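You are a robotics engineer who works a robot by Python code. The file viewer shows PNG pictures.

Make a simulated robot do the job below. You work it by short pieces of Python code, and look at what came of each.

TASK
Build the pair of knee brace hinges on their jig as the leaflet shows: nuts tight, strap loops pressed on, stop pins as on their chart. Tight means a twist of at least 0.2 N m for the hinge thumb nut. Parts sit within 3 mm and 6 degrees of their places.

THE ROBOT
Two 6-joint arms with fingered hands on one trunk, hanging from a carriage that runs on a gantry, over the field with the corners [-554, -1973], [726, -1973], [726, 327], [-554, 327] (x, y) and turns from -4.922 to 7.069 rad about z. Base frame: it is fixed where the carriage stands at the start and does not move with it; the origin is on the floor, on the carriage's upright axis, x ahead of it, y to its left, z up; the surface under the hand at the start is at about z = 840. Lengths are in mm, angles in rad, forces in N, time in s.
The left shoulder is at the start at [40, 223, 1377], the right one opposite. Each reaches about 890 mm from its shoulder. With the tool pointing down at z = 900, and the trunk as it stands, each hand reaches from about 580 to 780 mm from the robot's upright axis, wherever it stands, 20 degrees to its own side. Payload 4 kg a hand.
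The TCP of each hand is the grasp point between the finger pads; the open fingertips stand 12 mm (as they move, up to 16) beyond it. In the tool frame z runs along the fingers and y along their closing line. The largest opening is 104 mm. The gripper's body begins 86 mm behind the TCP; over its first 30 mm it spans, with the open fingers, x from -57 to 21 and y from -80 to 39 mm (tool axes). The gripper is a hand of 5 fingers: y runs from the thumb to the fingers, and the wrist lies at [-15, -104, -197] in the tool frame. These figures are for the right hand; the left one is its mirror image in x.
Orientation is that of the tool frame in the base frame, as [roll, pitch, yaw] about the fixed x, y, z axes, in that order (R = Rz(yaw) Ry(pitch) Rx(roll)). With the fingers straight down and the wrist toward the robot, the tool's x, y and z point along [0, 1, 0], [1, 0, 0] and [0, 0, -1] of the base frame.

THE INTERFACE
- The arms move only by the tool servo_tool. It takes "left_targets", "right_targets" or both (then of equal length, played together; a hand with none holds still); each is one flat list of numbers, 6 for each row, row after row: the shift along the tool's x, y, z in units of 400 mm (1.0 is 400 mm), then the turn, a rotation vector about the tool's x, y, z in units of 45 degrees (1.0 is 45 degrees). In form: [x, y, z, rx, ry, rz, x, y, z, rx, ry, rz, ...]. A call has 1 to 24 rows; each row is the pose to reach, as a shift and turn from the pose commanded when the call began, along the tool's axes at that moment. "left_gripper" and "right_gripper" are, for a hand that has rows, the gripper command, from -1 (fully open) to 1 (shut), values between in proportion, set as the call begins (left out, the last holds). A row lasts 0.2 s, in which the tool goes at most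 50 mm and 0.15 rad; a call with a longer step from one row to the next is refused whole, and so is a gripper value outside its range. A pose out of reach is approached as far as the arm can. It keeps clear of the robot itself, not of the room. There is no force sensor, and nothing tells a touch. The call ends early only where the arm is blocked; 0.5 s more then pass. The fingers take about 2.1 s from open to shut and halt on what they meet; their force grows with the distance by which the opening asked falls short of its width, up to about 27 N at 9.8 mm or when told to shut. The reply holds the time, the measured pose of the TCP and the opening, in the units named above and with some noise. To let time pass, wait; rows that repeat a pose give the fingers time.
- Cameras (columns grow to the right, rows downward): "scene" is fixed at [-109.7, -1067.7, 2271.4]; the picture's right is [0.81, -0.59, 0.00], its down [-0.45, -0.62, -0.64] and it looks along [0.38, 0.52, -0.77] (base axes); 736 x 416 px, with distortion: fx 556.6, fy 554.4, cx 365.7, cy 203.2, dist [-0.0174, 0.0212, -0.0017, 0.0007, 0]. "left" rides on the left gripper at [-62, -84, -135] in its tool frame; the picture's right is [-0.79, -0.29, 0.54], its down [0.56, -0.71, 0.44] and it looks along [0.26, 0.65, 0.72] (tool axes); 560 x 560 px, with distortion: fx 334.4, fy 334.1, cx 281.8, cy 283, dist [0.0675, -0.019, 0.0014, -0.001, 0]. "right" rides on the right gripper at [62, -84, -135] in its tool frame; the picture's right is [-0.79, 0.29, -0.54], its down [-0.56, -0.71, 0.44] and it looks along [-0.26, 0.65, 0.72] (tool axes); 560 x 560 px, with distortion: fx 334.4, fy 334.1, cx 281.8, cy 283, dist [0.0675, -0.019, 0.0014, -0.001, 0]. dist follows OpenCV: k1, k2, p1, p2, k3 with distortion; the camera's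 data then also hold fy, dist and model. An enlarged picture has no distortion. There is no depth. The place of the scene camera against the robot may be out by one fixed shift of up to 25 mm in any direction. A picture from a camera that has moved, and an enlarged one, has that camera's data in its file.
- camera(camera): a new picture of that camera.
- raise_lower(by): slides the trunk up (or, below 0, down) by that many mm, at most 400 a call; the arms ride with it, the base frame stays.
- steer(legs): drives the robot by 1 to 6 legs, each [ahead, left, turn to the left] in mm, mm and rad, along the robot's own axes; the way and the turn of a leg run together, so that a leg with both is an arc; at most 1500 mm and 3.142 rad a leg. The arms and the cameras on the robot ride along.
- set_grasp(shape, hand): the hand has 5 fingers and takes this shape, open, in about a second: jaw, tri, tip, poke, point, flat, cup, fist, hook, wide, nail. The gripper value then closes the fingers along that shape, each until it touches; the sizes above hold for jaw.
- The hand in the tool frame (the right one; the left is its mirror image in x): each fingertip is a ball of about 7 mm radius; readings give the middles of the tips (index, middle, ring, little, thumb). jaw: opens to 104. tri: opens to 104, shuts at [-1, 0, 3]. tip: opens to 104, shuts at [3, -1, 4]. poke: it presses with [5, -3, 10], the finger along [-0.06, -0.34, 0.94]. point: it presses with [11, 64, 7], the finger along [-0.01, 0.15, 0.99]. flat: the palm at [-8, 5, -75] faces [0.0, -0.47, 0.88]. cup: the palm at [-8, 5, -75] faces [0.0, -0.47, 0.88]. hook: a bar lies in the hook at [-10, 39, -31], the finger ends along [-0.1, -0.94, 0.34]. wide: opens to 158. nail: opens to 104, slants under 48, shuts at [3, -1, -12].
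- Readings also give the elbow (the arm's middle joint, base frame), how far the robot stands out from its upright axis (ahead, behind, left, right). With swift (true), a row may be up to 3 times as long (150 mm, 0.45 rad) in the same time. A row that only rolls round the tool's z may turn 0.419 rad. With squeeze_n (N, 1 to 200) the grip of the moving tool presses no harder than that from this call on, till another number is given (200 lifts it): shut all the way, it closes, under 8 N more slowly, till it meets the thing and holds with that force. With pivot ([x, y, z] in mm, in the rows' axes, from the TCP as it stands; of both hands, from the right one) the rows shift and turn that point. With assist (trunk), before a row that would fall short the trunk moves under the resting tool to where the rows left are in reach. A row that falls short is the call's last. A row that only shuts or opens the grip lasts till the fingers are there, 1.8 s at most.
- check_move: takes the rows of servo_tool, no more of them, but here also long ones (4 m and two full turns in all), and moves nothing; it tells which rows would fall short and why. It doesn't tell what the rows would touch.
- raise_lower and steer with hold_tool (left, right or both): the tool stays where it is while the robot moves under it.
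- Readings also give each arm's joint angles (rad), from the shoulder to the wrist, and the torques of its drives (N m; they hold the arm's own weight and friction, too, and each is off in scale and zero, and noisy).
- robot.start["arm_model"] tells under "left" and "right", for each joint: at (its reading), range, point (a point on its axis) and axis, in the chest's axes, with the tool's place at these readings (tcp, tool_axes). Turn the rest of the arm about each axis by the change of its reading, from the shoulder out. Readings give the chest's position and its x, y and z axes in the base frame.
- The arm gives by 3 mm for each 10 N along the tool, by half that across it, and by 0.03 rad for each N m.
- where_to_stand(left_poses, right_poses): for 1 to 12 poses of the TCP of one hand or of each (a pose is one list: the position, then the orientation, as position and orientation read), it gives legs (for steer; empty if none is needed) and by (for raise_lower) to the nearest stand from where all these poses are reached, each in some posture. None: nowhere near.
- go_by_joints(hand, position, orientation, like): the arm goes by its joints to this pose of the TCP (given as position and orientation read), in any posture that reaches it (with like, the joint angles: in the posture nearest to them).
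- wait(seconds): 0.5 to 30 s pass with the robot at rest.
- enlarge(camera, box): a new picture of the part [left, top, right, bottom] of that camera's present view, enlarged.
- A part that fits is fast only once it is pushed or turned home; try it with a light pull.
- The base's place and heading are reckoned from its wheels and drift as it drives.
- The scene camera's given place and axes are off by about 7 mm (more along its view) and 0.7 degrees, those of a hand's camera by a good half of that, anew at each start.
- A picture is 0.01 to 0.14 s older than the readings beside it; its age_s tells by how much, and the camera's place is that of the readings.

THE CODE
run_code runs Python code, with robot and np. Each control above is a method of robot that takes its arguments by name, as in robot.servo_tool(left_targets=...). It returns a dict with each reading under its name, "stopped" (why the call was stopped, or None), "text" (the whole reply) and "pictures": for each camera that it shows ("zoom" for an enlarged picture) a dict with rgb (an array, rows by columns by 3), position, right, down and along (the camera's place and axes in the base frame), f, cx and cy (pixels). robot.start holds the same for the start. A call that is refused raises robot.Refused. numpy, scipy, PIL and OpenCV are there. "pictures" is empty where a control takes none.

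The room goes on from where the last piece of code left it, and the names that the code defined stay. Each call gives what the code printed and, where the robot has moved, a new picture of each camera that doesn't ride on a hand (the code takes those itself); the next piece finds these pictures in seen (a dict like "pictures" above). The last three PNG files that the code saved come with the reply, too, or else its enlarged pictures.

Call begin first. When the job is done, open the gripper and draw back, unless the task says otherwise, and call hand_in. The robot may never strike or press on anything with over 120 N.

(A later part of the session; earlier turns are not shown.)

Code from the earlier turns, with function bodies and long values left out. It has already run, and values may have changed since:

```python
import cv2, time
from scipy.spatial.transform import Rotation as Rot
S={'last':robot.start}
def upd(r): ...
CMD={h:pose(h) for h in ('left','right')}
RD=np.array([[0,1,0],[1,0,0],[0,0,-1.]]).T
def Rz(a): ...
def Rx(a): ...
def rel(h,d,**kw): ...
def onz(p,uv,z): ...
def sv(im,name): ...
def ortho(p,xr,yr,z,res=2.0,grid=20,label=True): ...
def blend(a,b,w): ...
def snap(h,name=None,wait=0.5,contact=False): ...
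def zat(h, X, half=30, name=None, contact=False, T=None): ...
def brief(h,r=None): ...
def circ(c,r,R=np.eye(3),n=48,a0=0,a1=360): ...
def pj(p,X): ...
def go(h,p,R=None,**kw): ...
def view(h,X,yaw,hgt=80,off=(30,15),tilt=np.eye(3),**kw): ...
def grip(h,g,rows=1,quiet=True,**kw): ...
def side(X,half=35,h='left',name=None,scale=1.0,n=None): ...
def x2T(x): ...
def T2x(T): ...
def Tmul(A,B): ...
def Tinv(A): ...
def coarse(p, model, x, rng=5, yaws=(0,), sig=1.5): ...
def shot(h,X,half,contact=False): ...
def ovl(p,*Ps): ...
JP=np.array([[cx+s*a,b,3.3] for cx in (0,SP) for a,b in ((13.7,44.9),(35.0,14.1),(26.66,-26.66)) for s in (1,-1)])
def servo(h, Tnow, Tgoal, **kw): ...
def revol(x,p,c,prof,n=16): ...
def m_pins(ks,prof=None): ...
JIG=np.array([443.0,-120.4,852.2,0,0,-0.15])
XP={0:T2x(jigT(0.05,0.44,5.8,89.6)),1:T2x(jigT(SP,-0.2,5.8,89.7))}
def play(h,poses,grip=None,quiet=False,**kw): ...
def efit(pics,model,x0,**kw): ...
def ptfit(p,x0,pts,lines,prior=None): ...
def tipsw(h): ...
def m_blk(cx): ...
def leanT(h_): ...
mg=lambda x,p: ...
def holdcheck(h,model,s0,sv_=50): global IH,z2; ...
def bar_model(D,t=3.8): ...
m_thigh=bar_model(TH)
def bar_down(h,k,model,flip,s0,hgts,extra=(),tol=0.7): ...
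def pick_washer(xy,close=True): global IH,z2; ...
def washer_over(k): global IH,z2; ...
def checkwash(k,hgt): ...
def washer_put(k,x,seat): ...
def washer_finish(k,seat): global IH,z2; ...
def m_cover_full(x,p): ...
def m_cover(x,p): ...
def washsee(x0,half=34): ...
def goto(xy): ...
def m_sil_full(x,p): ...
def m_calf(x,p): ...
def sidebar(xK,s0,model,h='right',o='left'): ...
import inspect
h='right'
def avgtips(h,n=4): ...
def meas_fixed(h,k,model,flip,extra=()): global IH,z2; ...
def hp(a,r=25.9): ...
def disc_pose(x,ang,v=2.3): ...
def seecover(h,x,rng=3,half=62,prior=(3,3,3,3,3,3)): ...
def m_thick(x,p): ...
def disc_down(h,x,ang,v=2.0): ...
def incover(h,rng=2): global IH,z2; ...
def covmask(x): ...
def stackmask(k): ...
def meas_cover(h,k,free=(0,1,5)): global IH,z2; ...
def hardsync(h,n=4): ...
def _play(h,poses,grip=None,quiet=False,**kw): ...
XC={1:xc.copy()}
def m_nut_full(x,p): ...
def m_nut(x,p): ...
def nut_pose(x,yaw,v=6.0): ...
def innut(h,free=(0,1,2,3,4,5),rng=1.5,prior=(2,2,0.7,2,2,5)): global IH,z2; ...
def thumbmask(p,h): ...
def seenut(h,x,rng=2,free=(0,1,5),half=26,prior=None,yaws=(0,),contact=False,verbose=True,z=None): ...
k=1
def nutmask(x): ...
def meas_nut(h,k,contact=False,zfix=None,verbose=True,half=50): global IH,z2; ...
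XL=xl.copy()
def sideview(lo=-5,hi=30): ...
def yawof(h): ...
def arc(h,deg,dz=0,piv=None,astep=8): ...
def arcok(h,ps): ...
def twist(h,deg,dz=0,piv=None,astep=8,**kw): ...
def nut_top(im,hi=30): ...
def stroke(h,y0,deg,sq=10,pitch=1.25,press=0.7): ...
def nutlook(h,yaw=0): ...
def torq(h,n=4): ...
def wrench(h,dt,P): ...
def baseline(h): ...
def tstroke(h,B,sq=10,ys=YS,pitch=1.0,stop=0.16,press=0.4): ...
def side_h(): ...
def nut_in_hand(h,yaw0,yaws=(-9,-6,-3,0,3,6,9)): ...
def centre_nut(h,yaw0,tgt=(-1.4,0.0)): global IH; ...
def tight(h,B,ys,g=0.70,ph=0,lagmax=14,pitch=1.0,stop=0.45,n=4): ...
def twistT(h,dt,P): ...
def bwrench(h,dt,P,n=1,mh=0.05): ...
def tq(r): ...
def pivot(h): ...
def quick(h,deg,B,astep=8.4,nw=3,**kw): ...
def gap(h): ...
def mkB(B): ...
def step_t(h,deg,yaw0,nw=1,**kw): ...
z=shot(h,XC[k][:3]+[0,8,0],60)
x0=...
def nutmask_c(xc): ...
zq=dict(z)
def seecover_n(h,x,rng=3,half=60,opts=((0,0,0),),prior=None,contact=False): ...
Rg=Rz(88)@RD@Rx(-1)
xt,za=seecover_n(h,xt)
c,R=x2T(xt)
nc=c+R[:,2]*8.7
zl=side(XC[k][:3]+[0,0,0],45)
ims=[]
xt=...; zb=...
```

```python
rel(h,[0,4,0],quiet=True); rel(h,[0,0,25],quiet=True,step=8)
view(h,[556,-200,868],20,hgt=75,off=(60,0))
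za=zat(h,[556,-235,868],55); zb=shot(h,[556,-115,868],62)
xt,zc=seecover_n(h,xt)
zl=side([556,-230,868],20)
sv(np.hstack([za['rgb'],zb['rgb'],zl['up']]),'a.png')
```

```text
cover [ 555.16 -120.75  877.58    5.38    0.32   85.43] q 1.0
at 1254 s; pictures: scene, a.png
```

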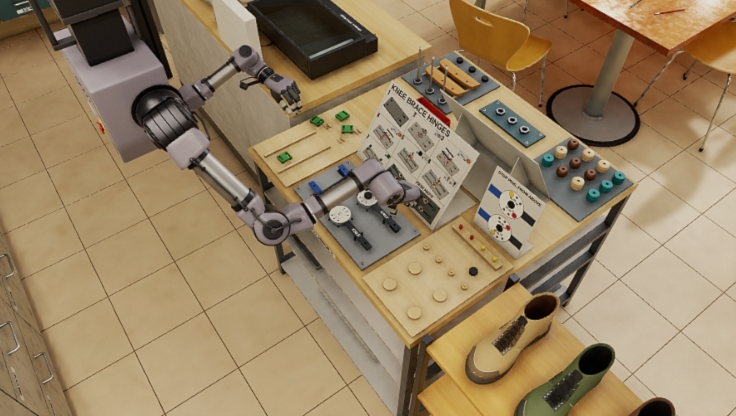

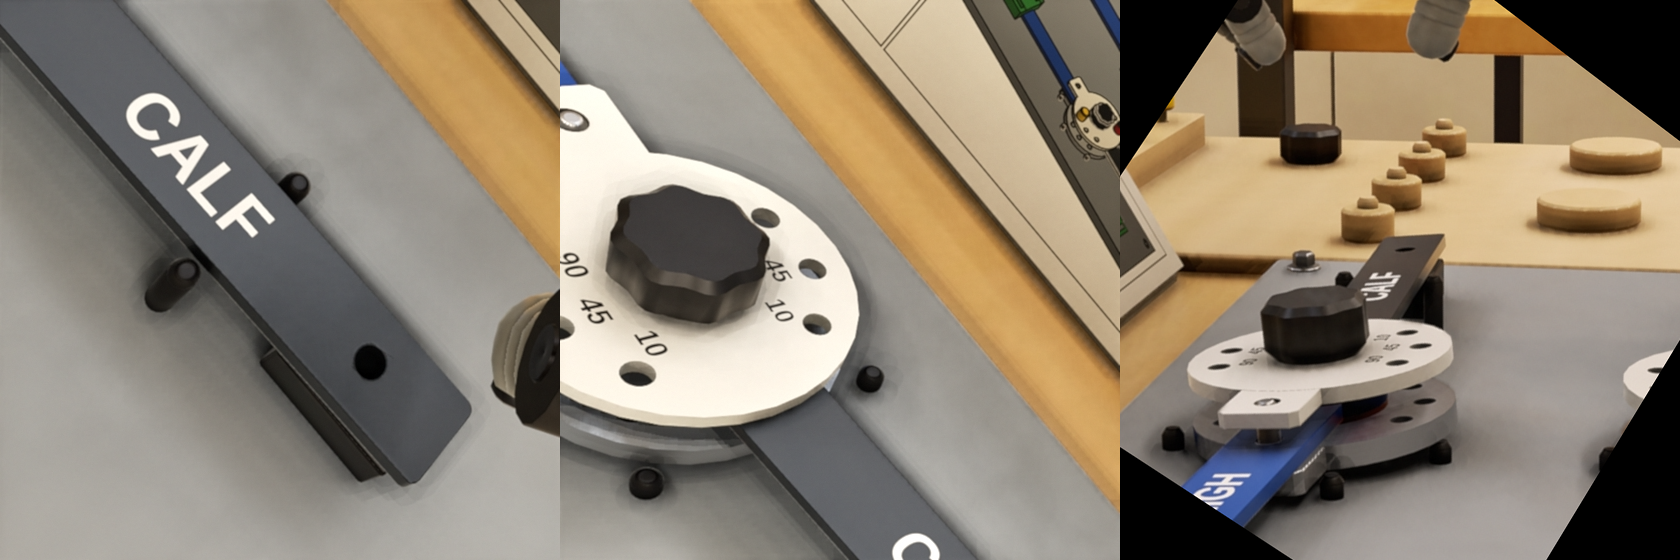

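```python
zw=shot(h,[556,-200,872],95)
def m_calf_end(x,p):
    P,Tn=m_calf(x,p); c,R=x2T(x[:6]); s=(P-c)@R[:,0]; return P[s>45],Tn[s>45]
c,R=x2T(xt); e=c-R[:,2]*3.9
best=None
for pit in (0,-2,-4,-6):
  for yw in (-88,-90,-92,-94):
    x0=np.r_[e,-5.3,pit,yw]
    x1=efit([zw],m_calf_end,x0,free=[3,4,5],search=(3,1.5,0.8,0.4),prior=[1,1,1,2,9,9],verbose=False)
    if best is None or S['q']>best[0]: best=(S['q'],x1)
print(best); xb=efit([zw],m_calf_end,best[1],search=(1,0.6,0.4),prior=[.5,.5,.5,3,9,9])
zl=side([556,-200,868],20)
pins=np.vstack([circ([556+s*13.4,-222,872.5+0.8],2)[0] for s in (-1,1)])
sv(np.hstack([ovl(zw,m_calf_end(xb,zw)[0],pins),ovl(zl,m_calf_end(xb+np.r_[(XL-XC[k])[:3],0,0,0]*[1,0,0,0,0,0]+[0,0,-2.9,0,0,0],zl)[0])]),'a.png')
```

```text
(np.float64(0.5972222222222222), array([ 554.798, -120.744,  873.697,   -9.039,   -0.18 ,  -88.144]))
fit [ 556.11 -120.92  873.7    -7.96    0.17  -88.64] n 72 good 0.76 med 0.054
at 1254 s; pictures: a.png
```

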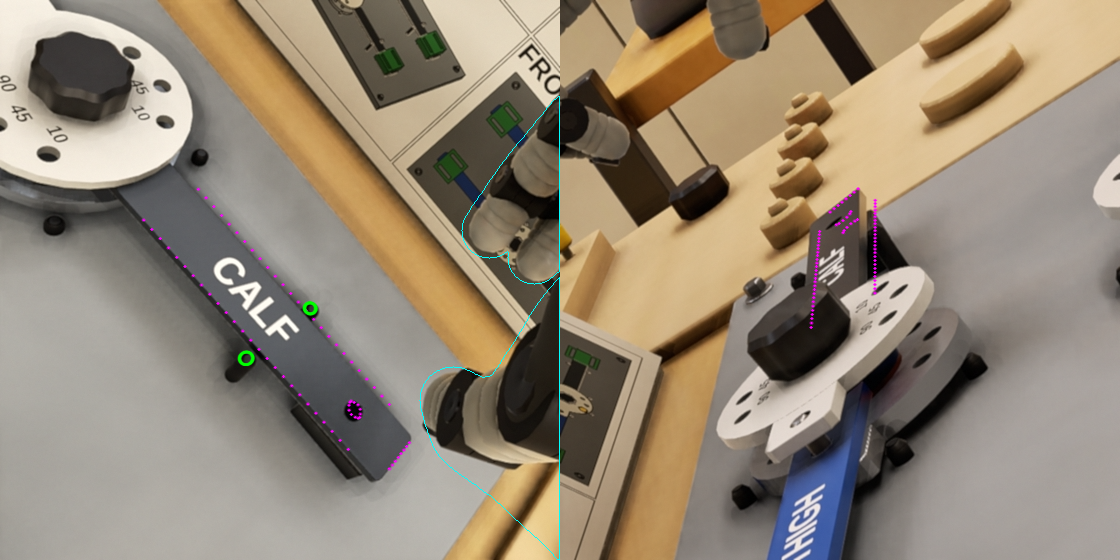

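```python
Rg=Rz(-5)@RD@Rx(-1); c,R=x2T(xt)
p=np.r_[c[0]+1.0+3.5,c[1],888.0]-Rg@[0,0,3.3]
go(h,p+[0,0,30],Rg,quiet=True); go(h,p,Rg,quiet=True,step=6); upd(robot.wait(seconds=0.5)); brief(h)
xt,zb=seecover_n(h,xt,prior=[3,3,2,3,2,3]); print(((tipsw(h)-xt[:3])).round(1))
ims=[]
for dx in (4,1.2,1.2,1.0):
    rel(h,[dx,0,0],step=1,quiet=True); upd(robot.wait(seconds=0.5)); brief(h)
    xt,zb=seecover_n(h,xt,opts=((0,0,0),(-2.5,0,1.5),(-5,-0.3,3)),prior=[3,3,2,3,2,3]); print(((tipsw(h)-xt[:3]))[2].round(1))
    ims.append(side(XC[k][:3]+[0,0,0],45)['up'])
    if abs(xt[3])<3.5 or S['q']<0.7: break
sv(np.hstack([zb['ov']]+ims[-2:]),'a.png')
```

```text
right t 1256.6 cmd [ 559.6 -120.7  891.3] fk-cmd [ 1.4 -2.  -0.5] [-0.3 -0.3  0.2] w 40.5  
cover [ 554.39 -119.75  877.76    5.3    -0.23   85.38] q 0.97
[[ 31.7   4.5  10. ]
 [ 31.5 -13.1  10.1]
 [-22.4   1.2  10.9]]
right t 1258.1 cmd [ 563.6 -120.7  891.3] fk-cmd [ 0.2 -1.5 -0.4] [-0.2 -0.2  0.2] w 38.9  
cover [ 555.1  -119.79  877.29    5.37    0.24   85.4 ] q 0.95
[-19.3   1.3  11.3]
right t 1259.6 cmd [ 564.8 -120.7  891.3] fk-cmd [ 0.7 -1.9 -0.6] [-0.2 -0.2  0.1] w 38.1  
cover [ 555.03 -120.19  877.31    5.31   -0.32   85.43] q 0.95
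[-18.1   1.3   9.2]
right t 1260.7 cmd [ 566.  -120.7  891.3] fk-cmd [ 0.2 -1.5 -1.2] [-0.3 -0.2  0.2] w 39.7  
cover [ 555.92 -120.14  877.57    5.28   -0.24   85.38] q 0.95
[-17.8   1.5  10. ]
right t 1261.7 cmd [ 567.  -120.7  891.3] fk-cmd [ 0.1 -1.1 -1. ] [-0.2 -0.2  0.2] w 37.6  
cover [ 555.97 -120.63  877.48    5.25   -0.24   85.58] q 0.95
[-14.8   2.1  10. ]
at 1262 s; pictures: scene, a.png
```

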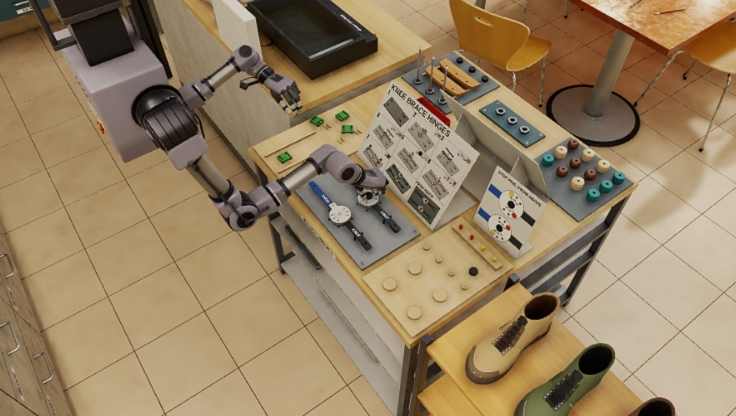

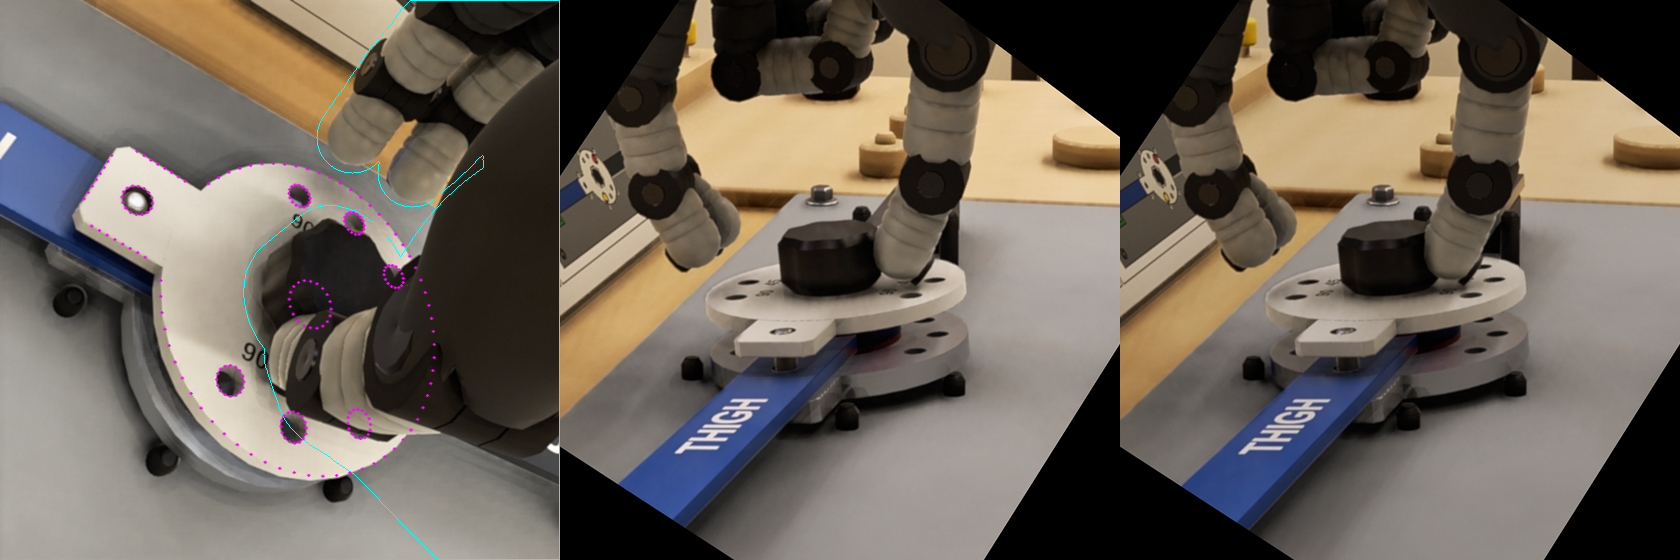

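```python
rel(h,[-6,0,0],quiet=True); rel(h,[0,0,35],quiet=True,step=10)
goto([26,330])
go(h,[560,-15,925],Rz(0)@RD@Rx(-1),quiet=True); upd(robot.wait(seconds=0.5))
za=shot(h,[562,10,865],85)
im=ortho(snap(h),(500,620),(-90,90),866,res=4,grid=10)
sv(za['rgb'],'a.png'); sv(im,'b.png')
```

```text
base [  26.   327.4 1377.1] 0.11
at 1268 s; pictures: scene, a.png, b.png
```

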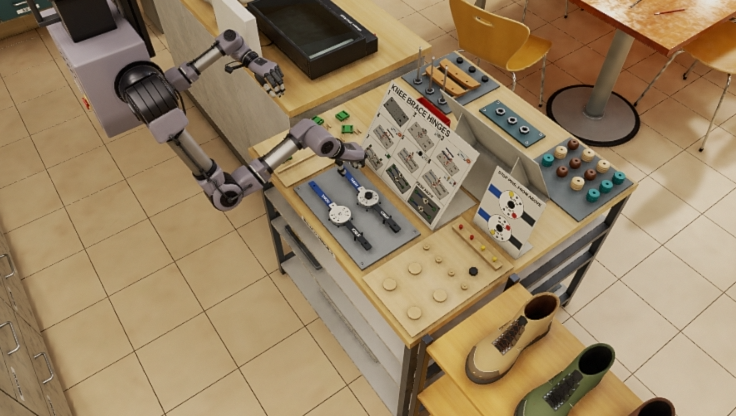

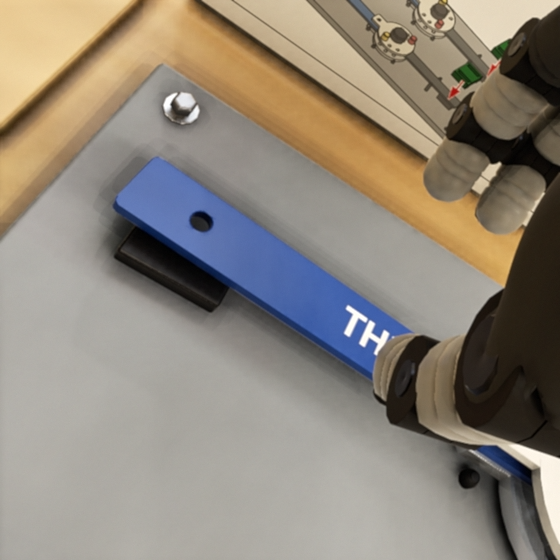

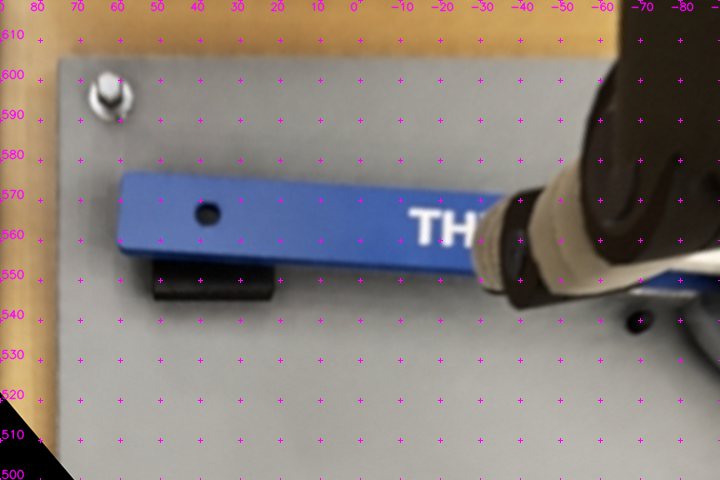

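```python
def thigh_end(h,x):
    z=shot(h,x[:3]+x2T(x)[1]@[140,0,0],55)
    def mm(x,p):
        P,Tn=m_thigh(x,p); c,R=x2T(x[:6]); s=(P-c)@R[:,0]; return P[s>120],Tn[s>120]
    x1=efit([z],mm,coarse(z,mm,x,rng=4),free=[0,1,5],search=(1.5,0.8,0.4),prior=[3,3,1,1,1,3],verbose=False)
    e=x1[:3]+x2T(x1)[1]@[157.3,0,0]; print('end hole',e.round(1),'yaw',x1[5].round(1),'q',round(S['q'],2)); z['ov']=ovl(z,mm(x1,z)[0]); return x1,z
xT=np.array([555,-119.5,867.5,5,0,85.7])
xT,z=thigh_end(h,xT)
go(h,[557,-8,868.3],quiet=True,step=8); upd(robot.wait(seconds=0.5)); brief(h); xT,z=thigh_end(h,xT); ims=[z['ov']]
for dx in (-6,-2,-2):
    rel(h,[dx,0,0],step=1,quiet=True); upd(robot.wait(seconds=0.5)); brief(h); xT,z=thigh_end(h,xT)
zl=side([556,-100,865],50)
sv(np.hstack(ims+[z['ov'],zl['up']]),'a.png')
```

```text
end hole [565.7  38.  867.5] yaw 86.7 q 0.85
right t 1269.9 cmd [557.   -8.  868.3] fk-cmd [ 1.  -1.1 -0.3] [-0.3 -0.4  0.1] w 39.8  
end hole [565.1  37.6 867.5] yaw 86.1 q 1.0
right t 1272.3 cmd [551.   -8.  868.3] fk-cmd [ 0.6 -1.1 -0.5] [-0.3 -0.3  0.1] w 40.3  
end hole [563.7  37.6 867.5] yaw 86.2 q 0.91
right t 1273.5 cmd [549.   -8.  868.3] fk-cmd [ 0.1 -1.1 -1.9] [-0.3 -0.3  0. ] w 40.2  
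end hole [563.   37.3 867.5] yaw 86.3 q 0.86
right t 1274.9 cmd [547.   -8.  868.3] fk-cmd [ 0.9 -0.4 -0.8] [-0.3 -0.4  0. ] w 39.8  
end hole [561.2  37.2 867.5] yaw 86.6 q 0.8
at 1275 s; pictures: scene, a.png
```

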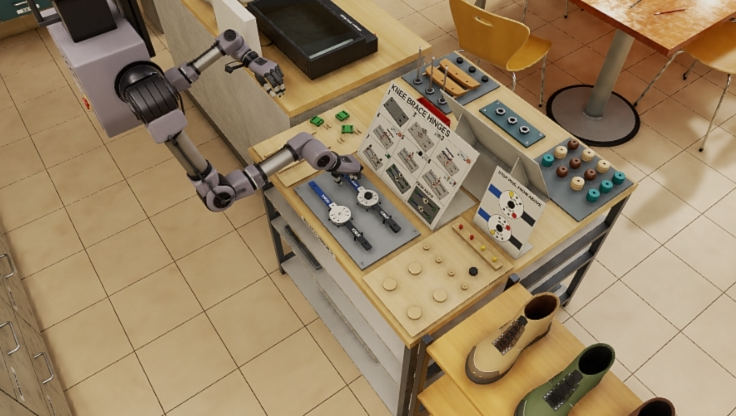

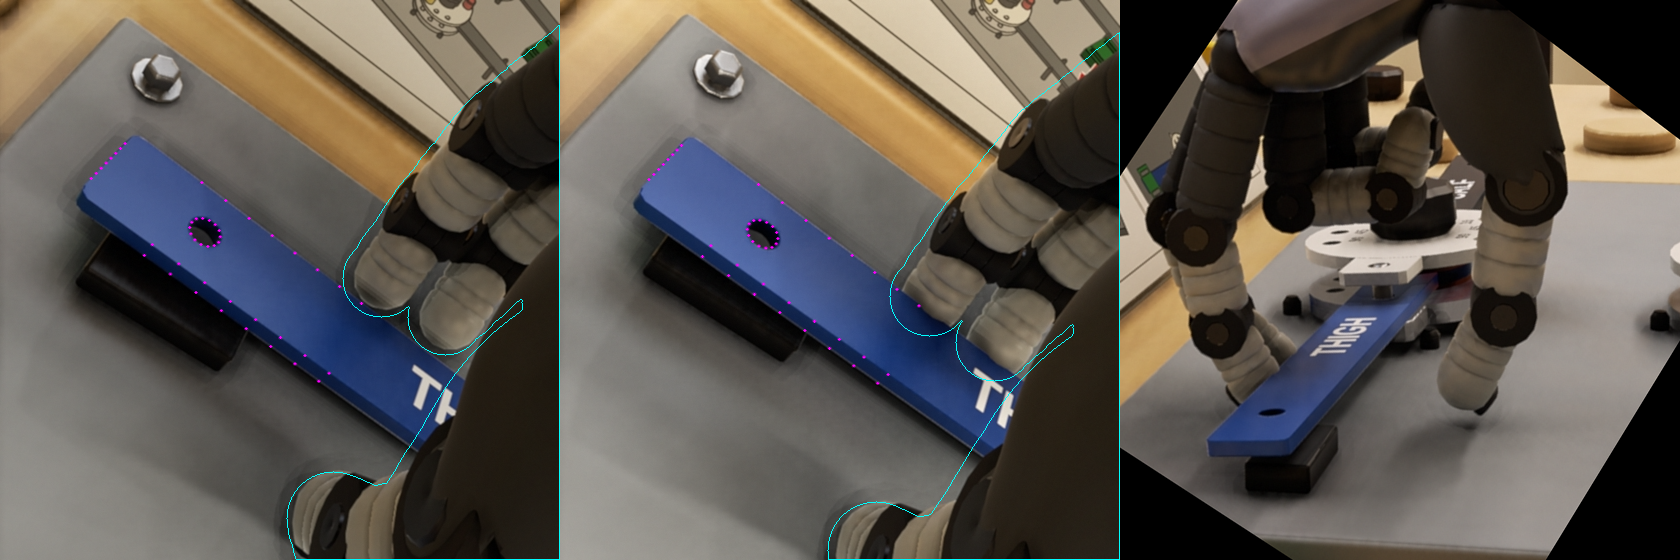

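```python
for dx in (-1.5,-1.5):
    rel(h,[dx,0,0],step=1,quiet=True); upd(robot.wait(seconds=0.5)); brief(h); xT,z=thigh_end(h,xT)
zl=side([556,-100,865],50)
rel(h,[5,0,0],quiet=True); rel(h,[0,0,55],quiet=True,step=15)
goto([26,215])
go(h,[556,-145,935],quiet=True); upd(robot.wait(seconds=0.5))
xt,zb=seecover_n(h,xt,rng=5,opts=((0,0,0),(-2.5,0,2),(-5,0,4)))
zl2=side([556,-122,868],45)
sv(np.hstack([zl['up'],zb['ov'],zl2['up']]),'a.png')
```

```text
right t 1276.1 cmd [545.5  -8.  868.3] fk-cmd [ 0.6 -0.7 -1.3] [-0.3 -0.4  0.1] w 39.0  
end hole [559.5  37.4 867.5] yaw 86.9 q 0.66
right t 1277.2 cmd [544.   -8.  868.3] fk-cmd [ 2.  -0.9 -0.8] [-0.3 -0.5  0. ] w 39.5  
end hole [558.9  37.1 867.5] yaw 86.8 q 0.66
base [  25.7  215.4 1377.1] 0.1
cover [ 555.23 -120.19  877.71    5.21   -0.48   86.09] q 0.99
at 1282 s; pictures: scene, a.png
```

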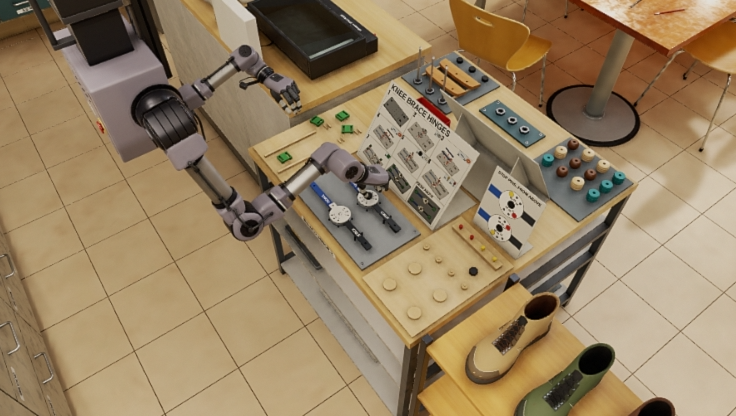

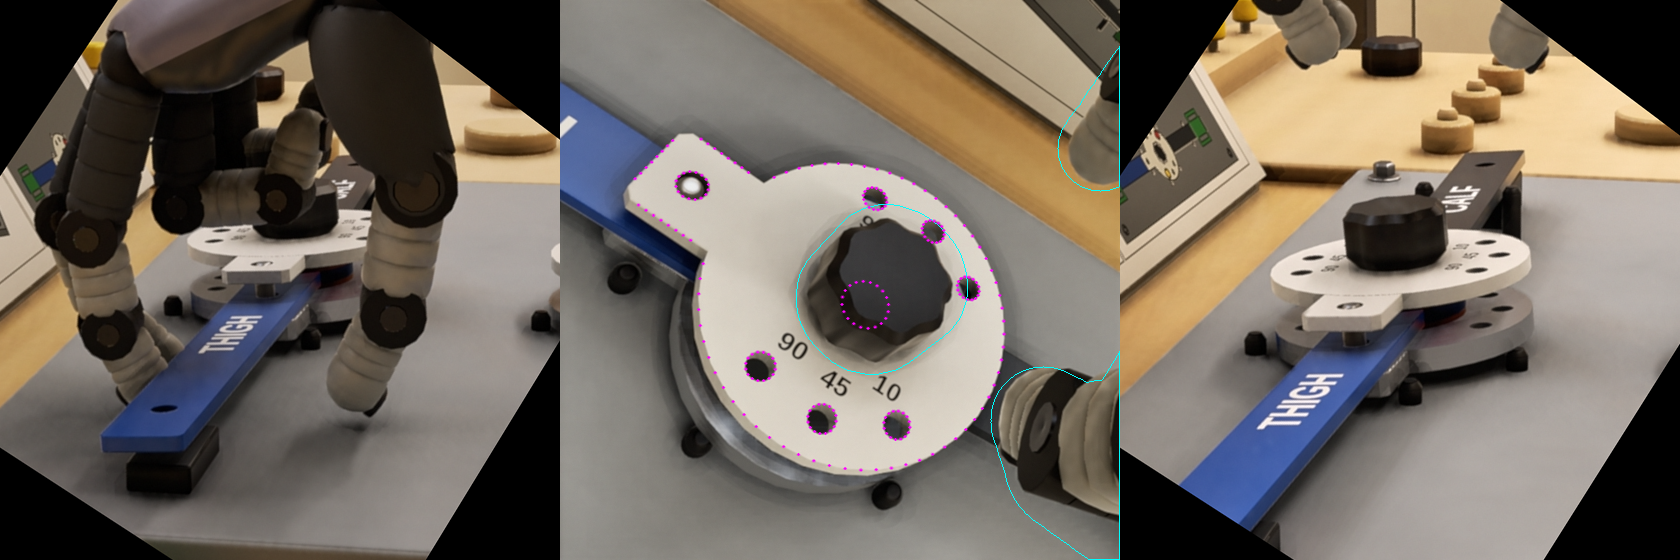

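```python
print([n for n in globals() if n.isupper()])
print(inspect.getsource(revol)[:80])
z=shot(h,[540,-118,858],62)
PP=[(-2.1,3.0),(2.6,3.0),(4.6,1.6)]
def fitnest(z,J,ks,free=(0,1,5),x6=None):
    m=m_pins(ks); x=np.r_[J,x6 if x6 is not None else [3.0,3.0,4.6,1.6]]
    zq=dict(z); zq['mask']=z['mask'].copy()
    c,R=x2T(xt)
    cv2.fillConvexPoly(zq['mask'],cv2.convexHull(pj(z,np.vstack([circ(c,35,R)[0],circ(c-R[:,2]*20,35,R)[0]])).astype(np.int32)),0)
    x=efit([zq],m,coarse(zq,m,x,rng=3),free=list(free),search=(1.5,0.8,0.4),prior=[4,4,1,1,1,0.3,1,1,1,1]); return x,ovl(zq,m(x,z)[0])
xj,a=fitnest(z,JIG,[7,9,11,2,4])
print(xj[:3]+x2T(xj[:6])[1]@[111.55,0,0])
sv(a,'a.png')
```

```text
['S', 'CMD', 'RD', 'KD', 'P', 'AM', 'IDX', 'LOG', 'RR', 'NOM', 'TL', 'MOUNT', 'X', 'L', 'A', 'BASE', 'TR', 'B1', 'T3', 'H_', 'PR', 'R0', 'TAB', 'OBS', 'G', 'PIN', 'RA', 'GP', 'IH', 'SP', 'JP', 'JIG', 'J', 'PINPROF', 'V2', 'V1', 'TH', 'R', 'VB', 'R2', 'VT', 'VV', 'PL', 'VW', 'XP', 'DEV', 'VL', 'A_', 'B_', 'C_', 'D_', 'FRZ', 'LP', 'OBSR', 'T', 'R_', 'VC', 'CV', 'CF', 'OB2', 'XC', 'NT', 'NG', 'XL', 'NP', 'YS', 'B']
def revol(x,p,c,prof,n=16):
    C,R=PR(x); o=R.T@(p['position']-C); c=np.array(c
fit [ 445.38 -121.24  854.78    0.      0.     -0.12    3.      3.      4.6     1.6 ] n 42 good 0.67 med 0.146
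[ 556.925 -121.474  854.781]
at 1282 s; pictures: a.png
```

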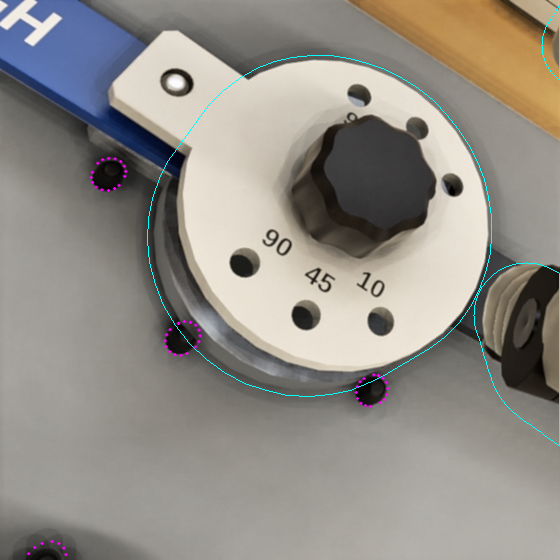

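```python
NEST={1:np.array([556.9,-121.5])}
c,R=x2T(xt); n=R[:,2]
xn0=T2x((c+n*14.3,R))
xn,z=seenut(h,xn0,rng=2,free=(0,1,5),yaws=(-15,-7,0,7,15,22)); print(xn-xn0)
cn,Rn=x2T(xn); ang=((xn[5]+40+22.5)%45-22.5)-40; print('hand yaw',ang)
Rg=Rn@Rz(ang-xn[5])@RD@Rx(-1.0); pg=cn-n*5.8-Rg@np.array([-1.3,-0.3,3.5])
go(h,pg+n*25,Rg,quiet=True); go(h,pg,Rg,quiet=True,step=5); upd(robot.wait(seconds=0.5)); brief(h)
xn,z=seenut(h,xn,rng=2,free=(0,1,5)); IH=Tmul(Tinv(z['T']),x2T(xn)); print(IH[0])
zl=side([556,-122,875],35)
sv(np.hstack([z['ov'],zl['up']]),'a.png')
```

```text
fit [ 557.25 -120.53  891.95    5.21   -0.48   74.64] n 152 good 0.91 med 0.064
[  0.74   -0.125   0.      0.      0.    -11.448]
hand yaw -60.362436488660876
right t 1286.3 cmd [ 558.3 -120.1  889.6] fk-cmd [-0.5 -1.1 -2.2] [-0.7 -0.4  0.3] w 39.9  
fit [ 556.25 -120.51  891.95    5.21   -0.48   74.21] n 114 good 0.82 med 0.047
[-1.965 -0.902 -2.556]
at 1286 s; pictures: scene, a.png
```

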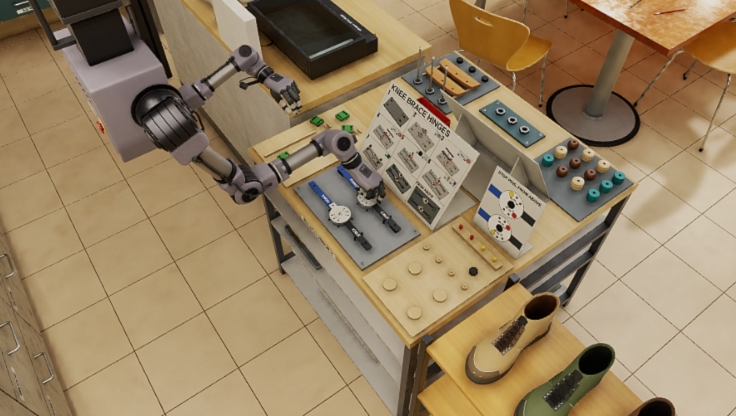

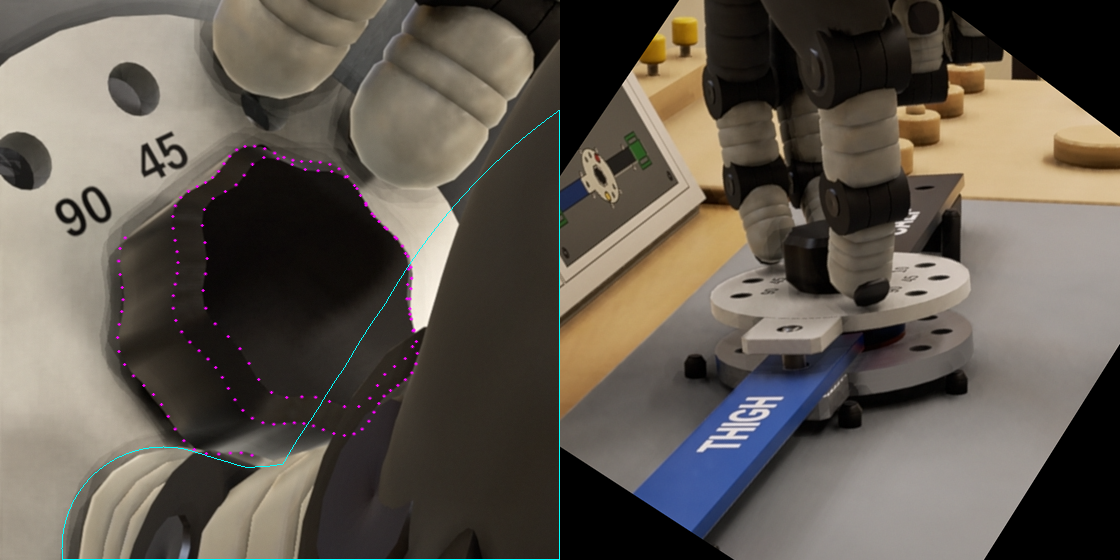

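```python
def axis_turn(h,deg,n,d=(0,0,0),astep=8):
    p0,R0=CMD[h]; P=p0+R0@IH[0]; m=int(np.ceil(abs(deg)/astep)); ps=[]
    for i in range(1,m+1):
        Q=Rot.from_rotvec(np.radians(deg*i/m)*np.array(n)).as_matrix(); ps.append((P+Q@(p0-P)+np.array(d)*i/m,Q@R0))
    play(h,ps,quiet=True); upd(robot.wait(seconds=0.5))
grip(h,1.0,squeeze_n=9,quiet=False)
ims=[]
for i in range(3):
    axis_turn(h,10,n); brief(h)
    xt,zb=seecover_n(h,xt,rng=2,opts=((0,0,0),(0,0,2),(-2.5,0,2),(-5,0,3)),prior=[3,3,2,3,2,3]); ims.append(side([556,-122,868],45)['up'])
    print('gap',gap(h)-15.5)
    if abs(xt[3])<3 or xt[5]>89.3 or gap(h)-15.5<15: break
sv(np.hstack([zb['ov']]+ims[-2:]),'a.png')
```

```text
grip 1.0 w 20.3 [[7.7, 15.6, 4.2], [-10.0, 14.7, 3.8], [-27.4, -4.5, -64.7], [-43.3, -7.0, -69.5], [-0.6, -18.8, 2.0]]
right t 1290.3 cmd [ 558.2 -119.7  889.6] fk-cmd [ 0.2 -0.4 -1.1] [-0.1 -0.5 -0.1] w 19.7  
cover [ 554.91 -119.    878.92    5.88   -0.47   86.42] q 0.97
gap 18.9
right t 1291.6 cmd [ 558.1 -119.4  889.6] fk-cmd [-0.8 -0.7 -2.2] [-0.5 -0.2 -0.1] w 19.6  
cover [ 554.48 -119.7   878.38    5.46   -0.69   86.68] q 0.88
gap 19.799999999999997
right t 1292.9 cmd [ 557.9 -119.1  889.6] fk-cmd [-0.1  0.3 -1.8] [-0.  -0.5  0.1] w 19.6  
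cover [ 554.42 -119.88  878.      5.48   -0.34   86.52] q 0.96
gap 19.799999999999997
at 1293 s; pictures: scene, a.png
```

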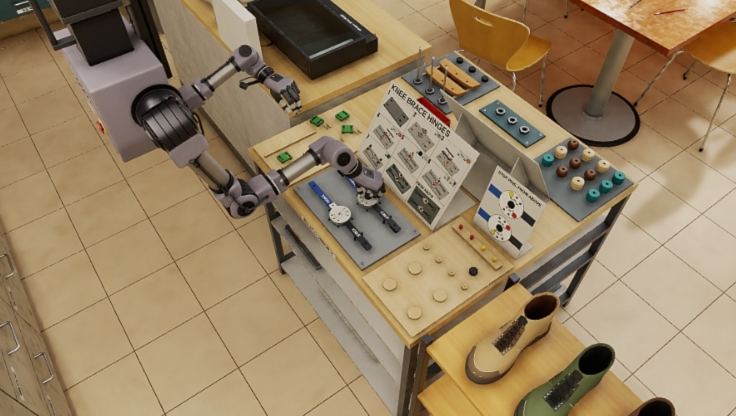

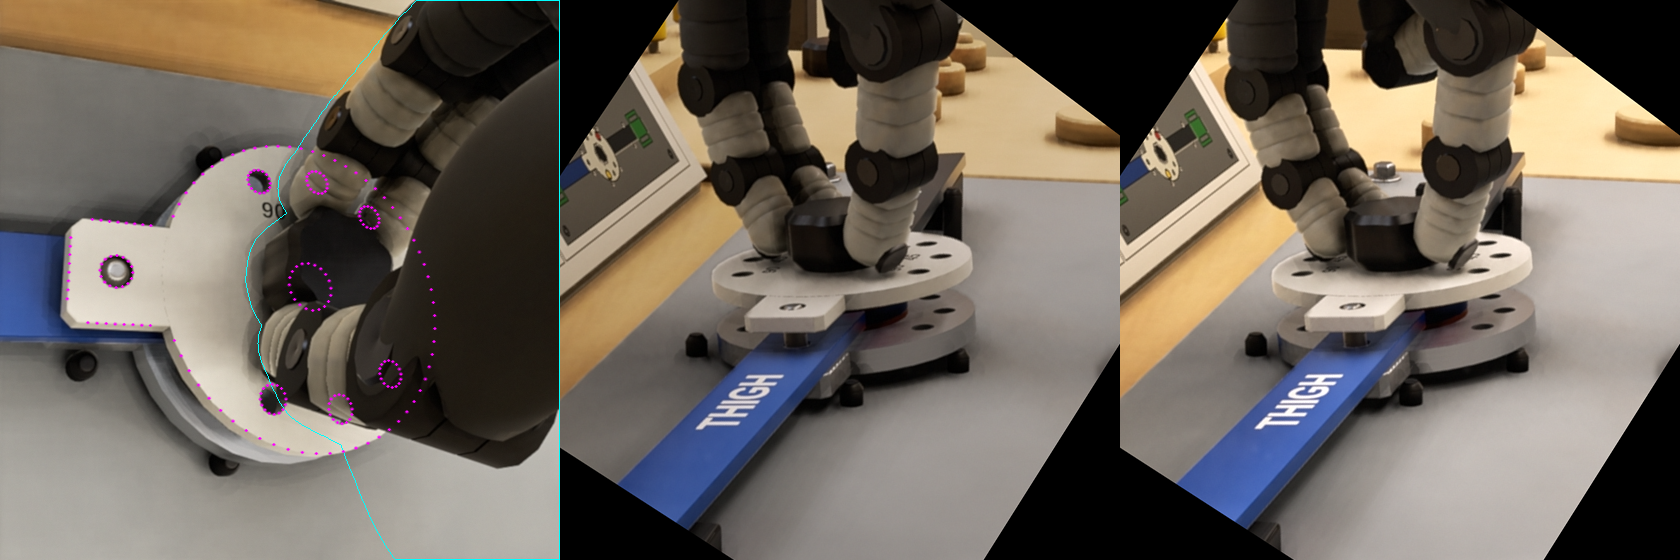

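```python
axis_turn(h,45,n,d=n*0.12); brief(h)
xt,zb=seecover_n(h,xt,rng=2,opts=((0,0,0),(0,0,2),(-2.5,0,2),(-5,0,3)),prior=[3,3,2,3,2,3]); print('gap',gap(h)-15.5, yawof(h))
ims=[]
for i in range(4):
    rel(h,[1.0,-0.45,0],quiet=True); upd(robot.wait(seconds=0.5)); brief(h)
    xt,zb=seecover_n(h,xt,rng=2,opts=((0,0,0),(0,0,2),(-2.5,0,2),(-5,0,3)),prior=[3,3,2,3,2,3]); ims.append(side([556,-122,868],45)['up'])
    c,R=x2T(xt); print('plate bottom',(c-R[:,2]*20.2).round(1),'gap',gap(h)-15.5)
    if abs(xt[3])<3 or gap(h)-15.5<15: break
sv(np.hstack([zb['ov']]+ims[-2:]),'a.png')
```

```text
right t 1295.0 cmd [ 556.5 -118.2  889.9] fk-cmd [-0.8 -1.1 -1.7] [-0.3 -0.2  0. ] w 18.9  
cover [ 554.18 -120.39  877.84    5.34   -0.64   86.86] q 0.95
gap 19.299999999999997 14.777871749309801
right t 1295.7 cmd [ 557.5 -118.6  889.9] fk-cmd [-0.5 -1.  -1.2] [-0.2 -0.2 -0. ] w 19.1  
cover [ 555.03 -120.83  877.88    5.27   -0.71   86.81] q 0.91
plate bottom [ 553.2 -120.5  857.8] gap 19.299999999999997
right t 1296.8 cmd [ 558.5 -119.1  889.9] fk-cmd [-1.1 -0.5 -1.7] [-0.2 -0.2  0. ] w 19.1  
cover [ 555.84 -121.22  877.83    5.29   -0.66   86.44] q 0.93
plate bottom [ 554.  -120.9  857.7] gap 20.6
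right t 1297.7 cmd [ 559.5 -119.5  889.9] fk-cmd [-1.6 -0.3 -1.9] [-0.2 -0.2 -0. ] w 19.1  
cover [ 556.7  -121.66  877.77    5.24   -0.66   86.14] q 0.9
plate bottom [ 554.9 -121.3  857.7] gap 20.6
right t 1298.9 cmd [ 560.5 -120.   889.9] fk-cmd [-1.3 -1.2 -1.9] [-0.2 -0.2  0. ] w 19.2  
cover [ 557.52 -122.31  877.97    4.98   -0.75   86.91] q 0.93
plate bottom [ 555.8 -121.9  857.9] gap 18.5
at 1299 s; pictures: scene, a.png
```

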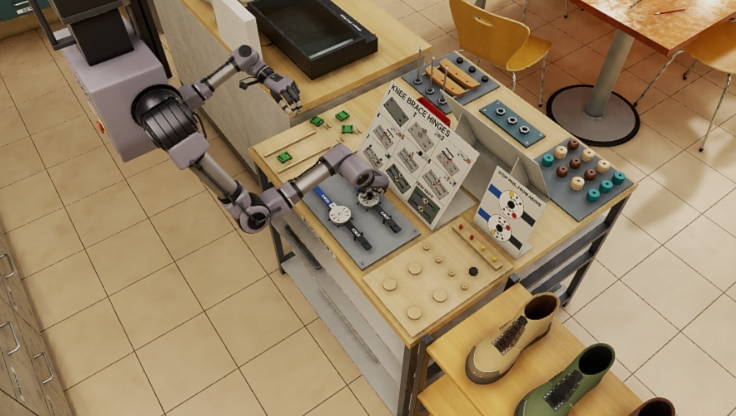

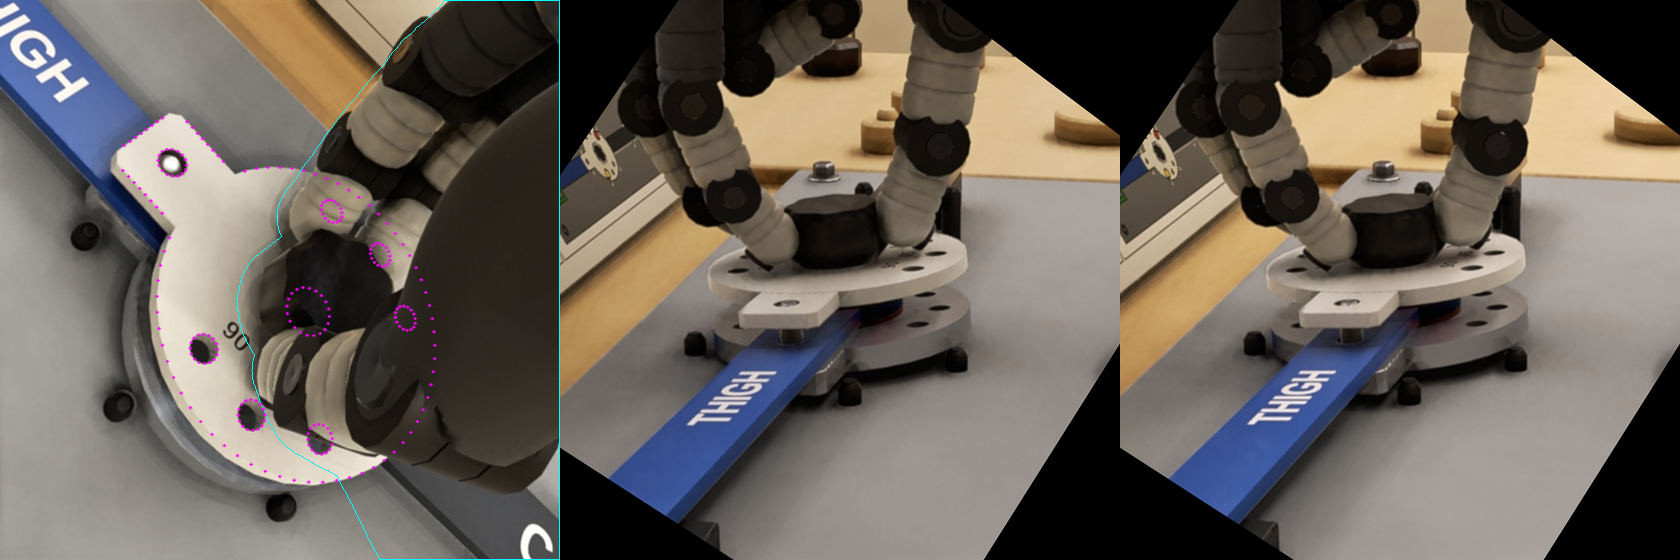

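```python
ims=[]
for f in (0.34,0.5,1.0):
    xg=np.array([556.8,-121.7,874.9,0,0,xt[5]+2])
    servo(h,x2T(xt),blend(x2T(xt),x2T(xg),f),quiet=True,step=1,astep=0.02); upd(robot.wait(seconds=0.5)); brief(h)
    xt,zb=seecover_n(h,blend_x(xt,xg,f) if 'blend_x' in globals() else T2x(blend(x2T(xt),x2T(xg),f)),rng=2,opts=((0,0,0),(0,0,-2),(1.5,0,0)),prior=[3,3,2,3,2,3]); ims.append(side([556,-122,868],45)['up'])
    c,R=x2T(xt); print('plate bottom',(c-R[:,2]*20.2).round(1),'gap',gap(h)-15.5)
    if gap(h)-15.5<15: break
sv(np.hstack([zb['ov']]+ims[-2:]),'a.png')
```

```text
right t 1300.3 cmd [ 559.9 -119.6  888.9] fk-cmd [-0.7 -1.5 -1.1] [-0.4 -0.4  0. ] w 18.3  
cover [ 557.25 -122.31  877.18    4.41   -0.27   87.68] q 0.95
plate bottom [ 555.7 -122.2  857. ] gap 18.5
right t 1301.8 cmd [ 559.1 -119.3  887.8] fk-cmd [-0.9 -1.3 -2.1] [-0.5 -0.4  0.1] w 18.2  
cover [ 556.89 -122.1   875.66    1.18   -0.44   88.49] q 0.96
plate bottom [ 556.5 -121.9  855.5] gap 18.5
right t 1303.2 cmd [ 558.7 -118.7  887.1] fk-cmd [-0.7 -0.5 -2.1] [-0.4 -0.1 -0.2] w 18.2  
cover [ 556.78 -121.68  875.01    0.38   -0.38   89.2 ] q 0.97
plate bottom [ 556.6 -121.5  854.8] gap 18.5
at 1303 s; pictures: scene, a.png
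```

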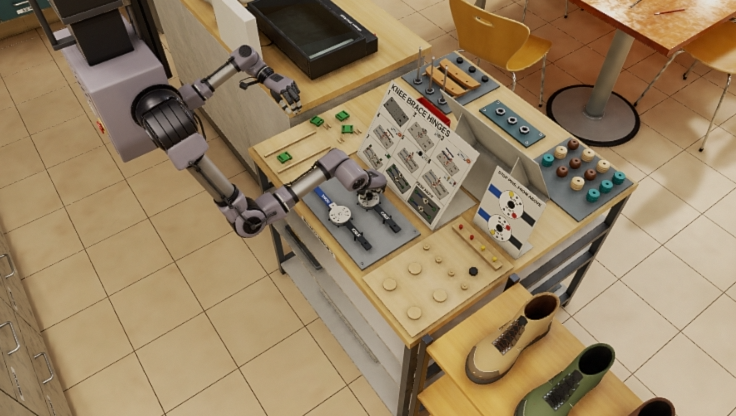

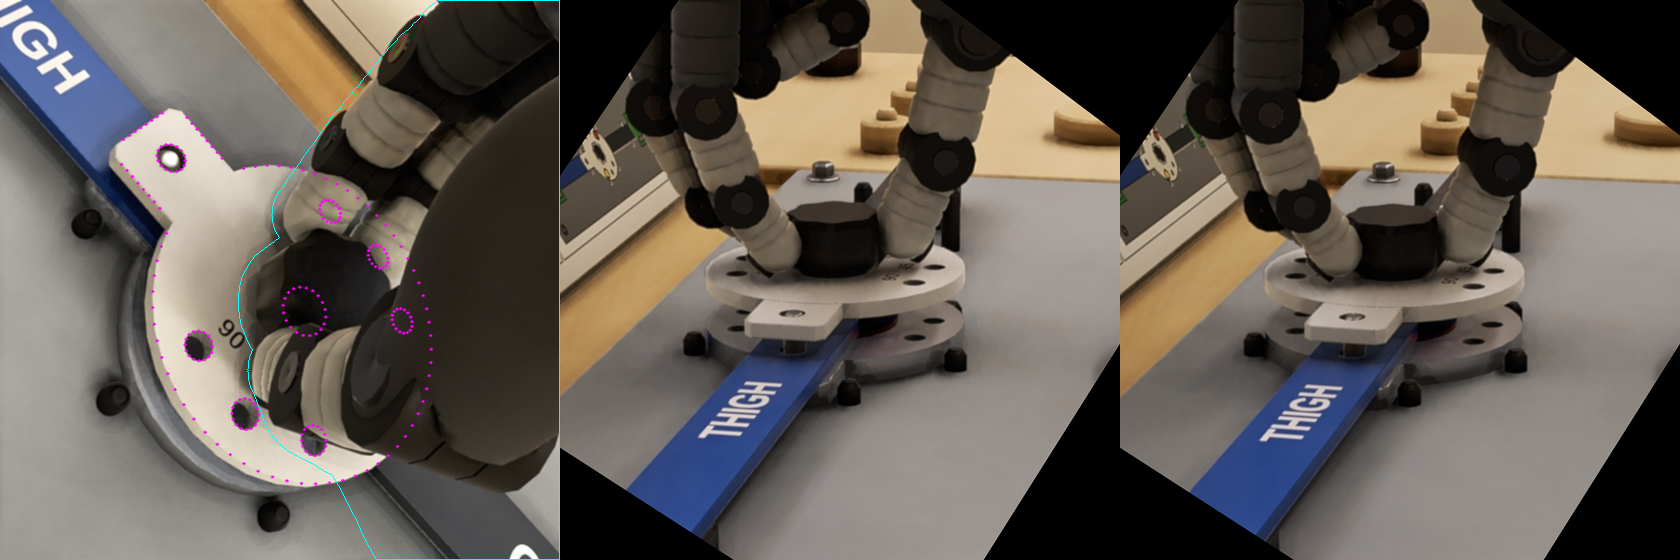

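```python
grip(h,0.25)
XC[k]=np.r_[xt[:3],0,0,xt[5]]
xt,zb=seecover_n(h,XC[k],rng=2); XC[k]=np.r_[xt[:3],0,0,xt[5]]
IH=(np.array([-1.9,-0.6,-2.5]),IH[1])
def level_over_nut(h,yaw,v=6.0):
    Rg=Rz(yaw)@RD@Rx(-1.0); top=XC[k][:3]+[0,0,14.3]
    IHn=np.array([IH[0][0],IH[0][1],3.5-v]); go(h,top-Rg@IHn,Rg,quiet=True,step=5,astep=0.14); upd(robot.wait(seconds=0.5)); return IHn
IH=(level_over_nut(h,15),IH[1]); twist(h,65,astep=8.4); twist(h,-5)
xn=centre_nut(h,0,tgt=(-1.9,-0.6)); brief(h)
grip(h,1.0,squeeze_n=9); xn,z=nut_in_hand(h,xn[5]); print('start',round(yawof(h)),xn[5].round(1),z['inh'].round(1),gap(h)-15.5)
p0=xn[5]-yawof(h)
for i in range(10):
    xn,z,o=step_t(h,-15,xn[5]-10)
    if xn[5]-yawof(h)-p0>10 or gap(h)-15.5<15.5 or z['inh'][0]>0.5: break
print('lag',xn[5]-yawof(h)-p0); sv(z['ov'],'a.png')
```

```text
cover [ 556.65 -122.25  875.54    0.21   -0.29   89.24] q 0.96
right t 1311.5 cmd [ 556.7 -120.4  887.3] fk-cmd [-1.2 -1.  -1.9] [-0.4 -0.1 -0. ] w 39.1  
start 75 12.6 [-2.1 -1.4 -2.5] 19.700000000000003
60.0 Mz [0.0, 0.06] F [ 1.3  0.5 -0.3] nut -0.5 [-2.3 -1.6] 0.87 gap 20.0 w 18.0 x [  7.4 -10.3   0.8]
45.0 Mz [0.0, 0.0] F [0.7 0.8 0.2] nut -15.0 [-2.5 -1.7] 0.78 gap 18.6 w 18.0 x [  7.4 -10.3  -1.7]
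30.0 Mz [-0.04, 0.01] F [0.4 0.2 1.1] nut -29.7 [-2.5 -1.5] 0.8 gap 18.6 w 18.3 x [  7.4 -10.3  -1.7]
15.0 Mz [-0.08, 0.02] F [0.4 0.3 1. ] nut -44.1 [-2.5 -1.9] 0.83 gap 19.3 w 16.8 x [  7.7 -10.3   0.5]
0.0 Mz [-0.06, 0.07] F [ 1.6  0.6 -0.3] nut -59.3 [-2.3 -2. ] 0.84 gap 19.3 w 16.5 x [  7.7 -10.3   0.5]
-15.0 Mz [-0.12, -0.05] F [ 1.9 -0.6 -0.3] nut -74.0 [-2.4 -2.1] 0.77 gap 19.3 w 16.5 x [  7.7 -10.3   0.5]
-30.0 Mz [-0.02, -0.02] F [0.3 0.9 1.2] nut -87.9 [-2.6 -2. ] 0.8 gap 19.3 w 16.5 x [  7.7 -10.3   0.5]
-45.0 Mz [-0.01, -0.05] F [0.6 1.6 0. ] nut -107.7 [1.6 1.8] 0.36 gap 19.0 w 16.5 x [  7.7 -10.3  -1. ]
lag -0.35808475067378254
at 1326 s; pictures: scene, a.png
```

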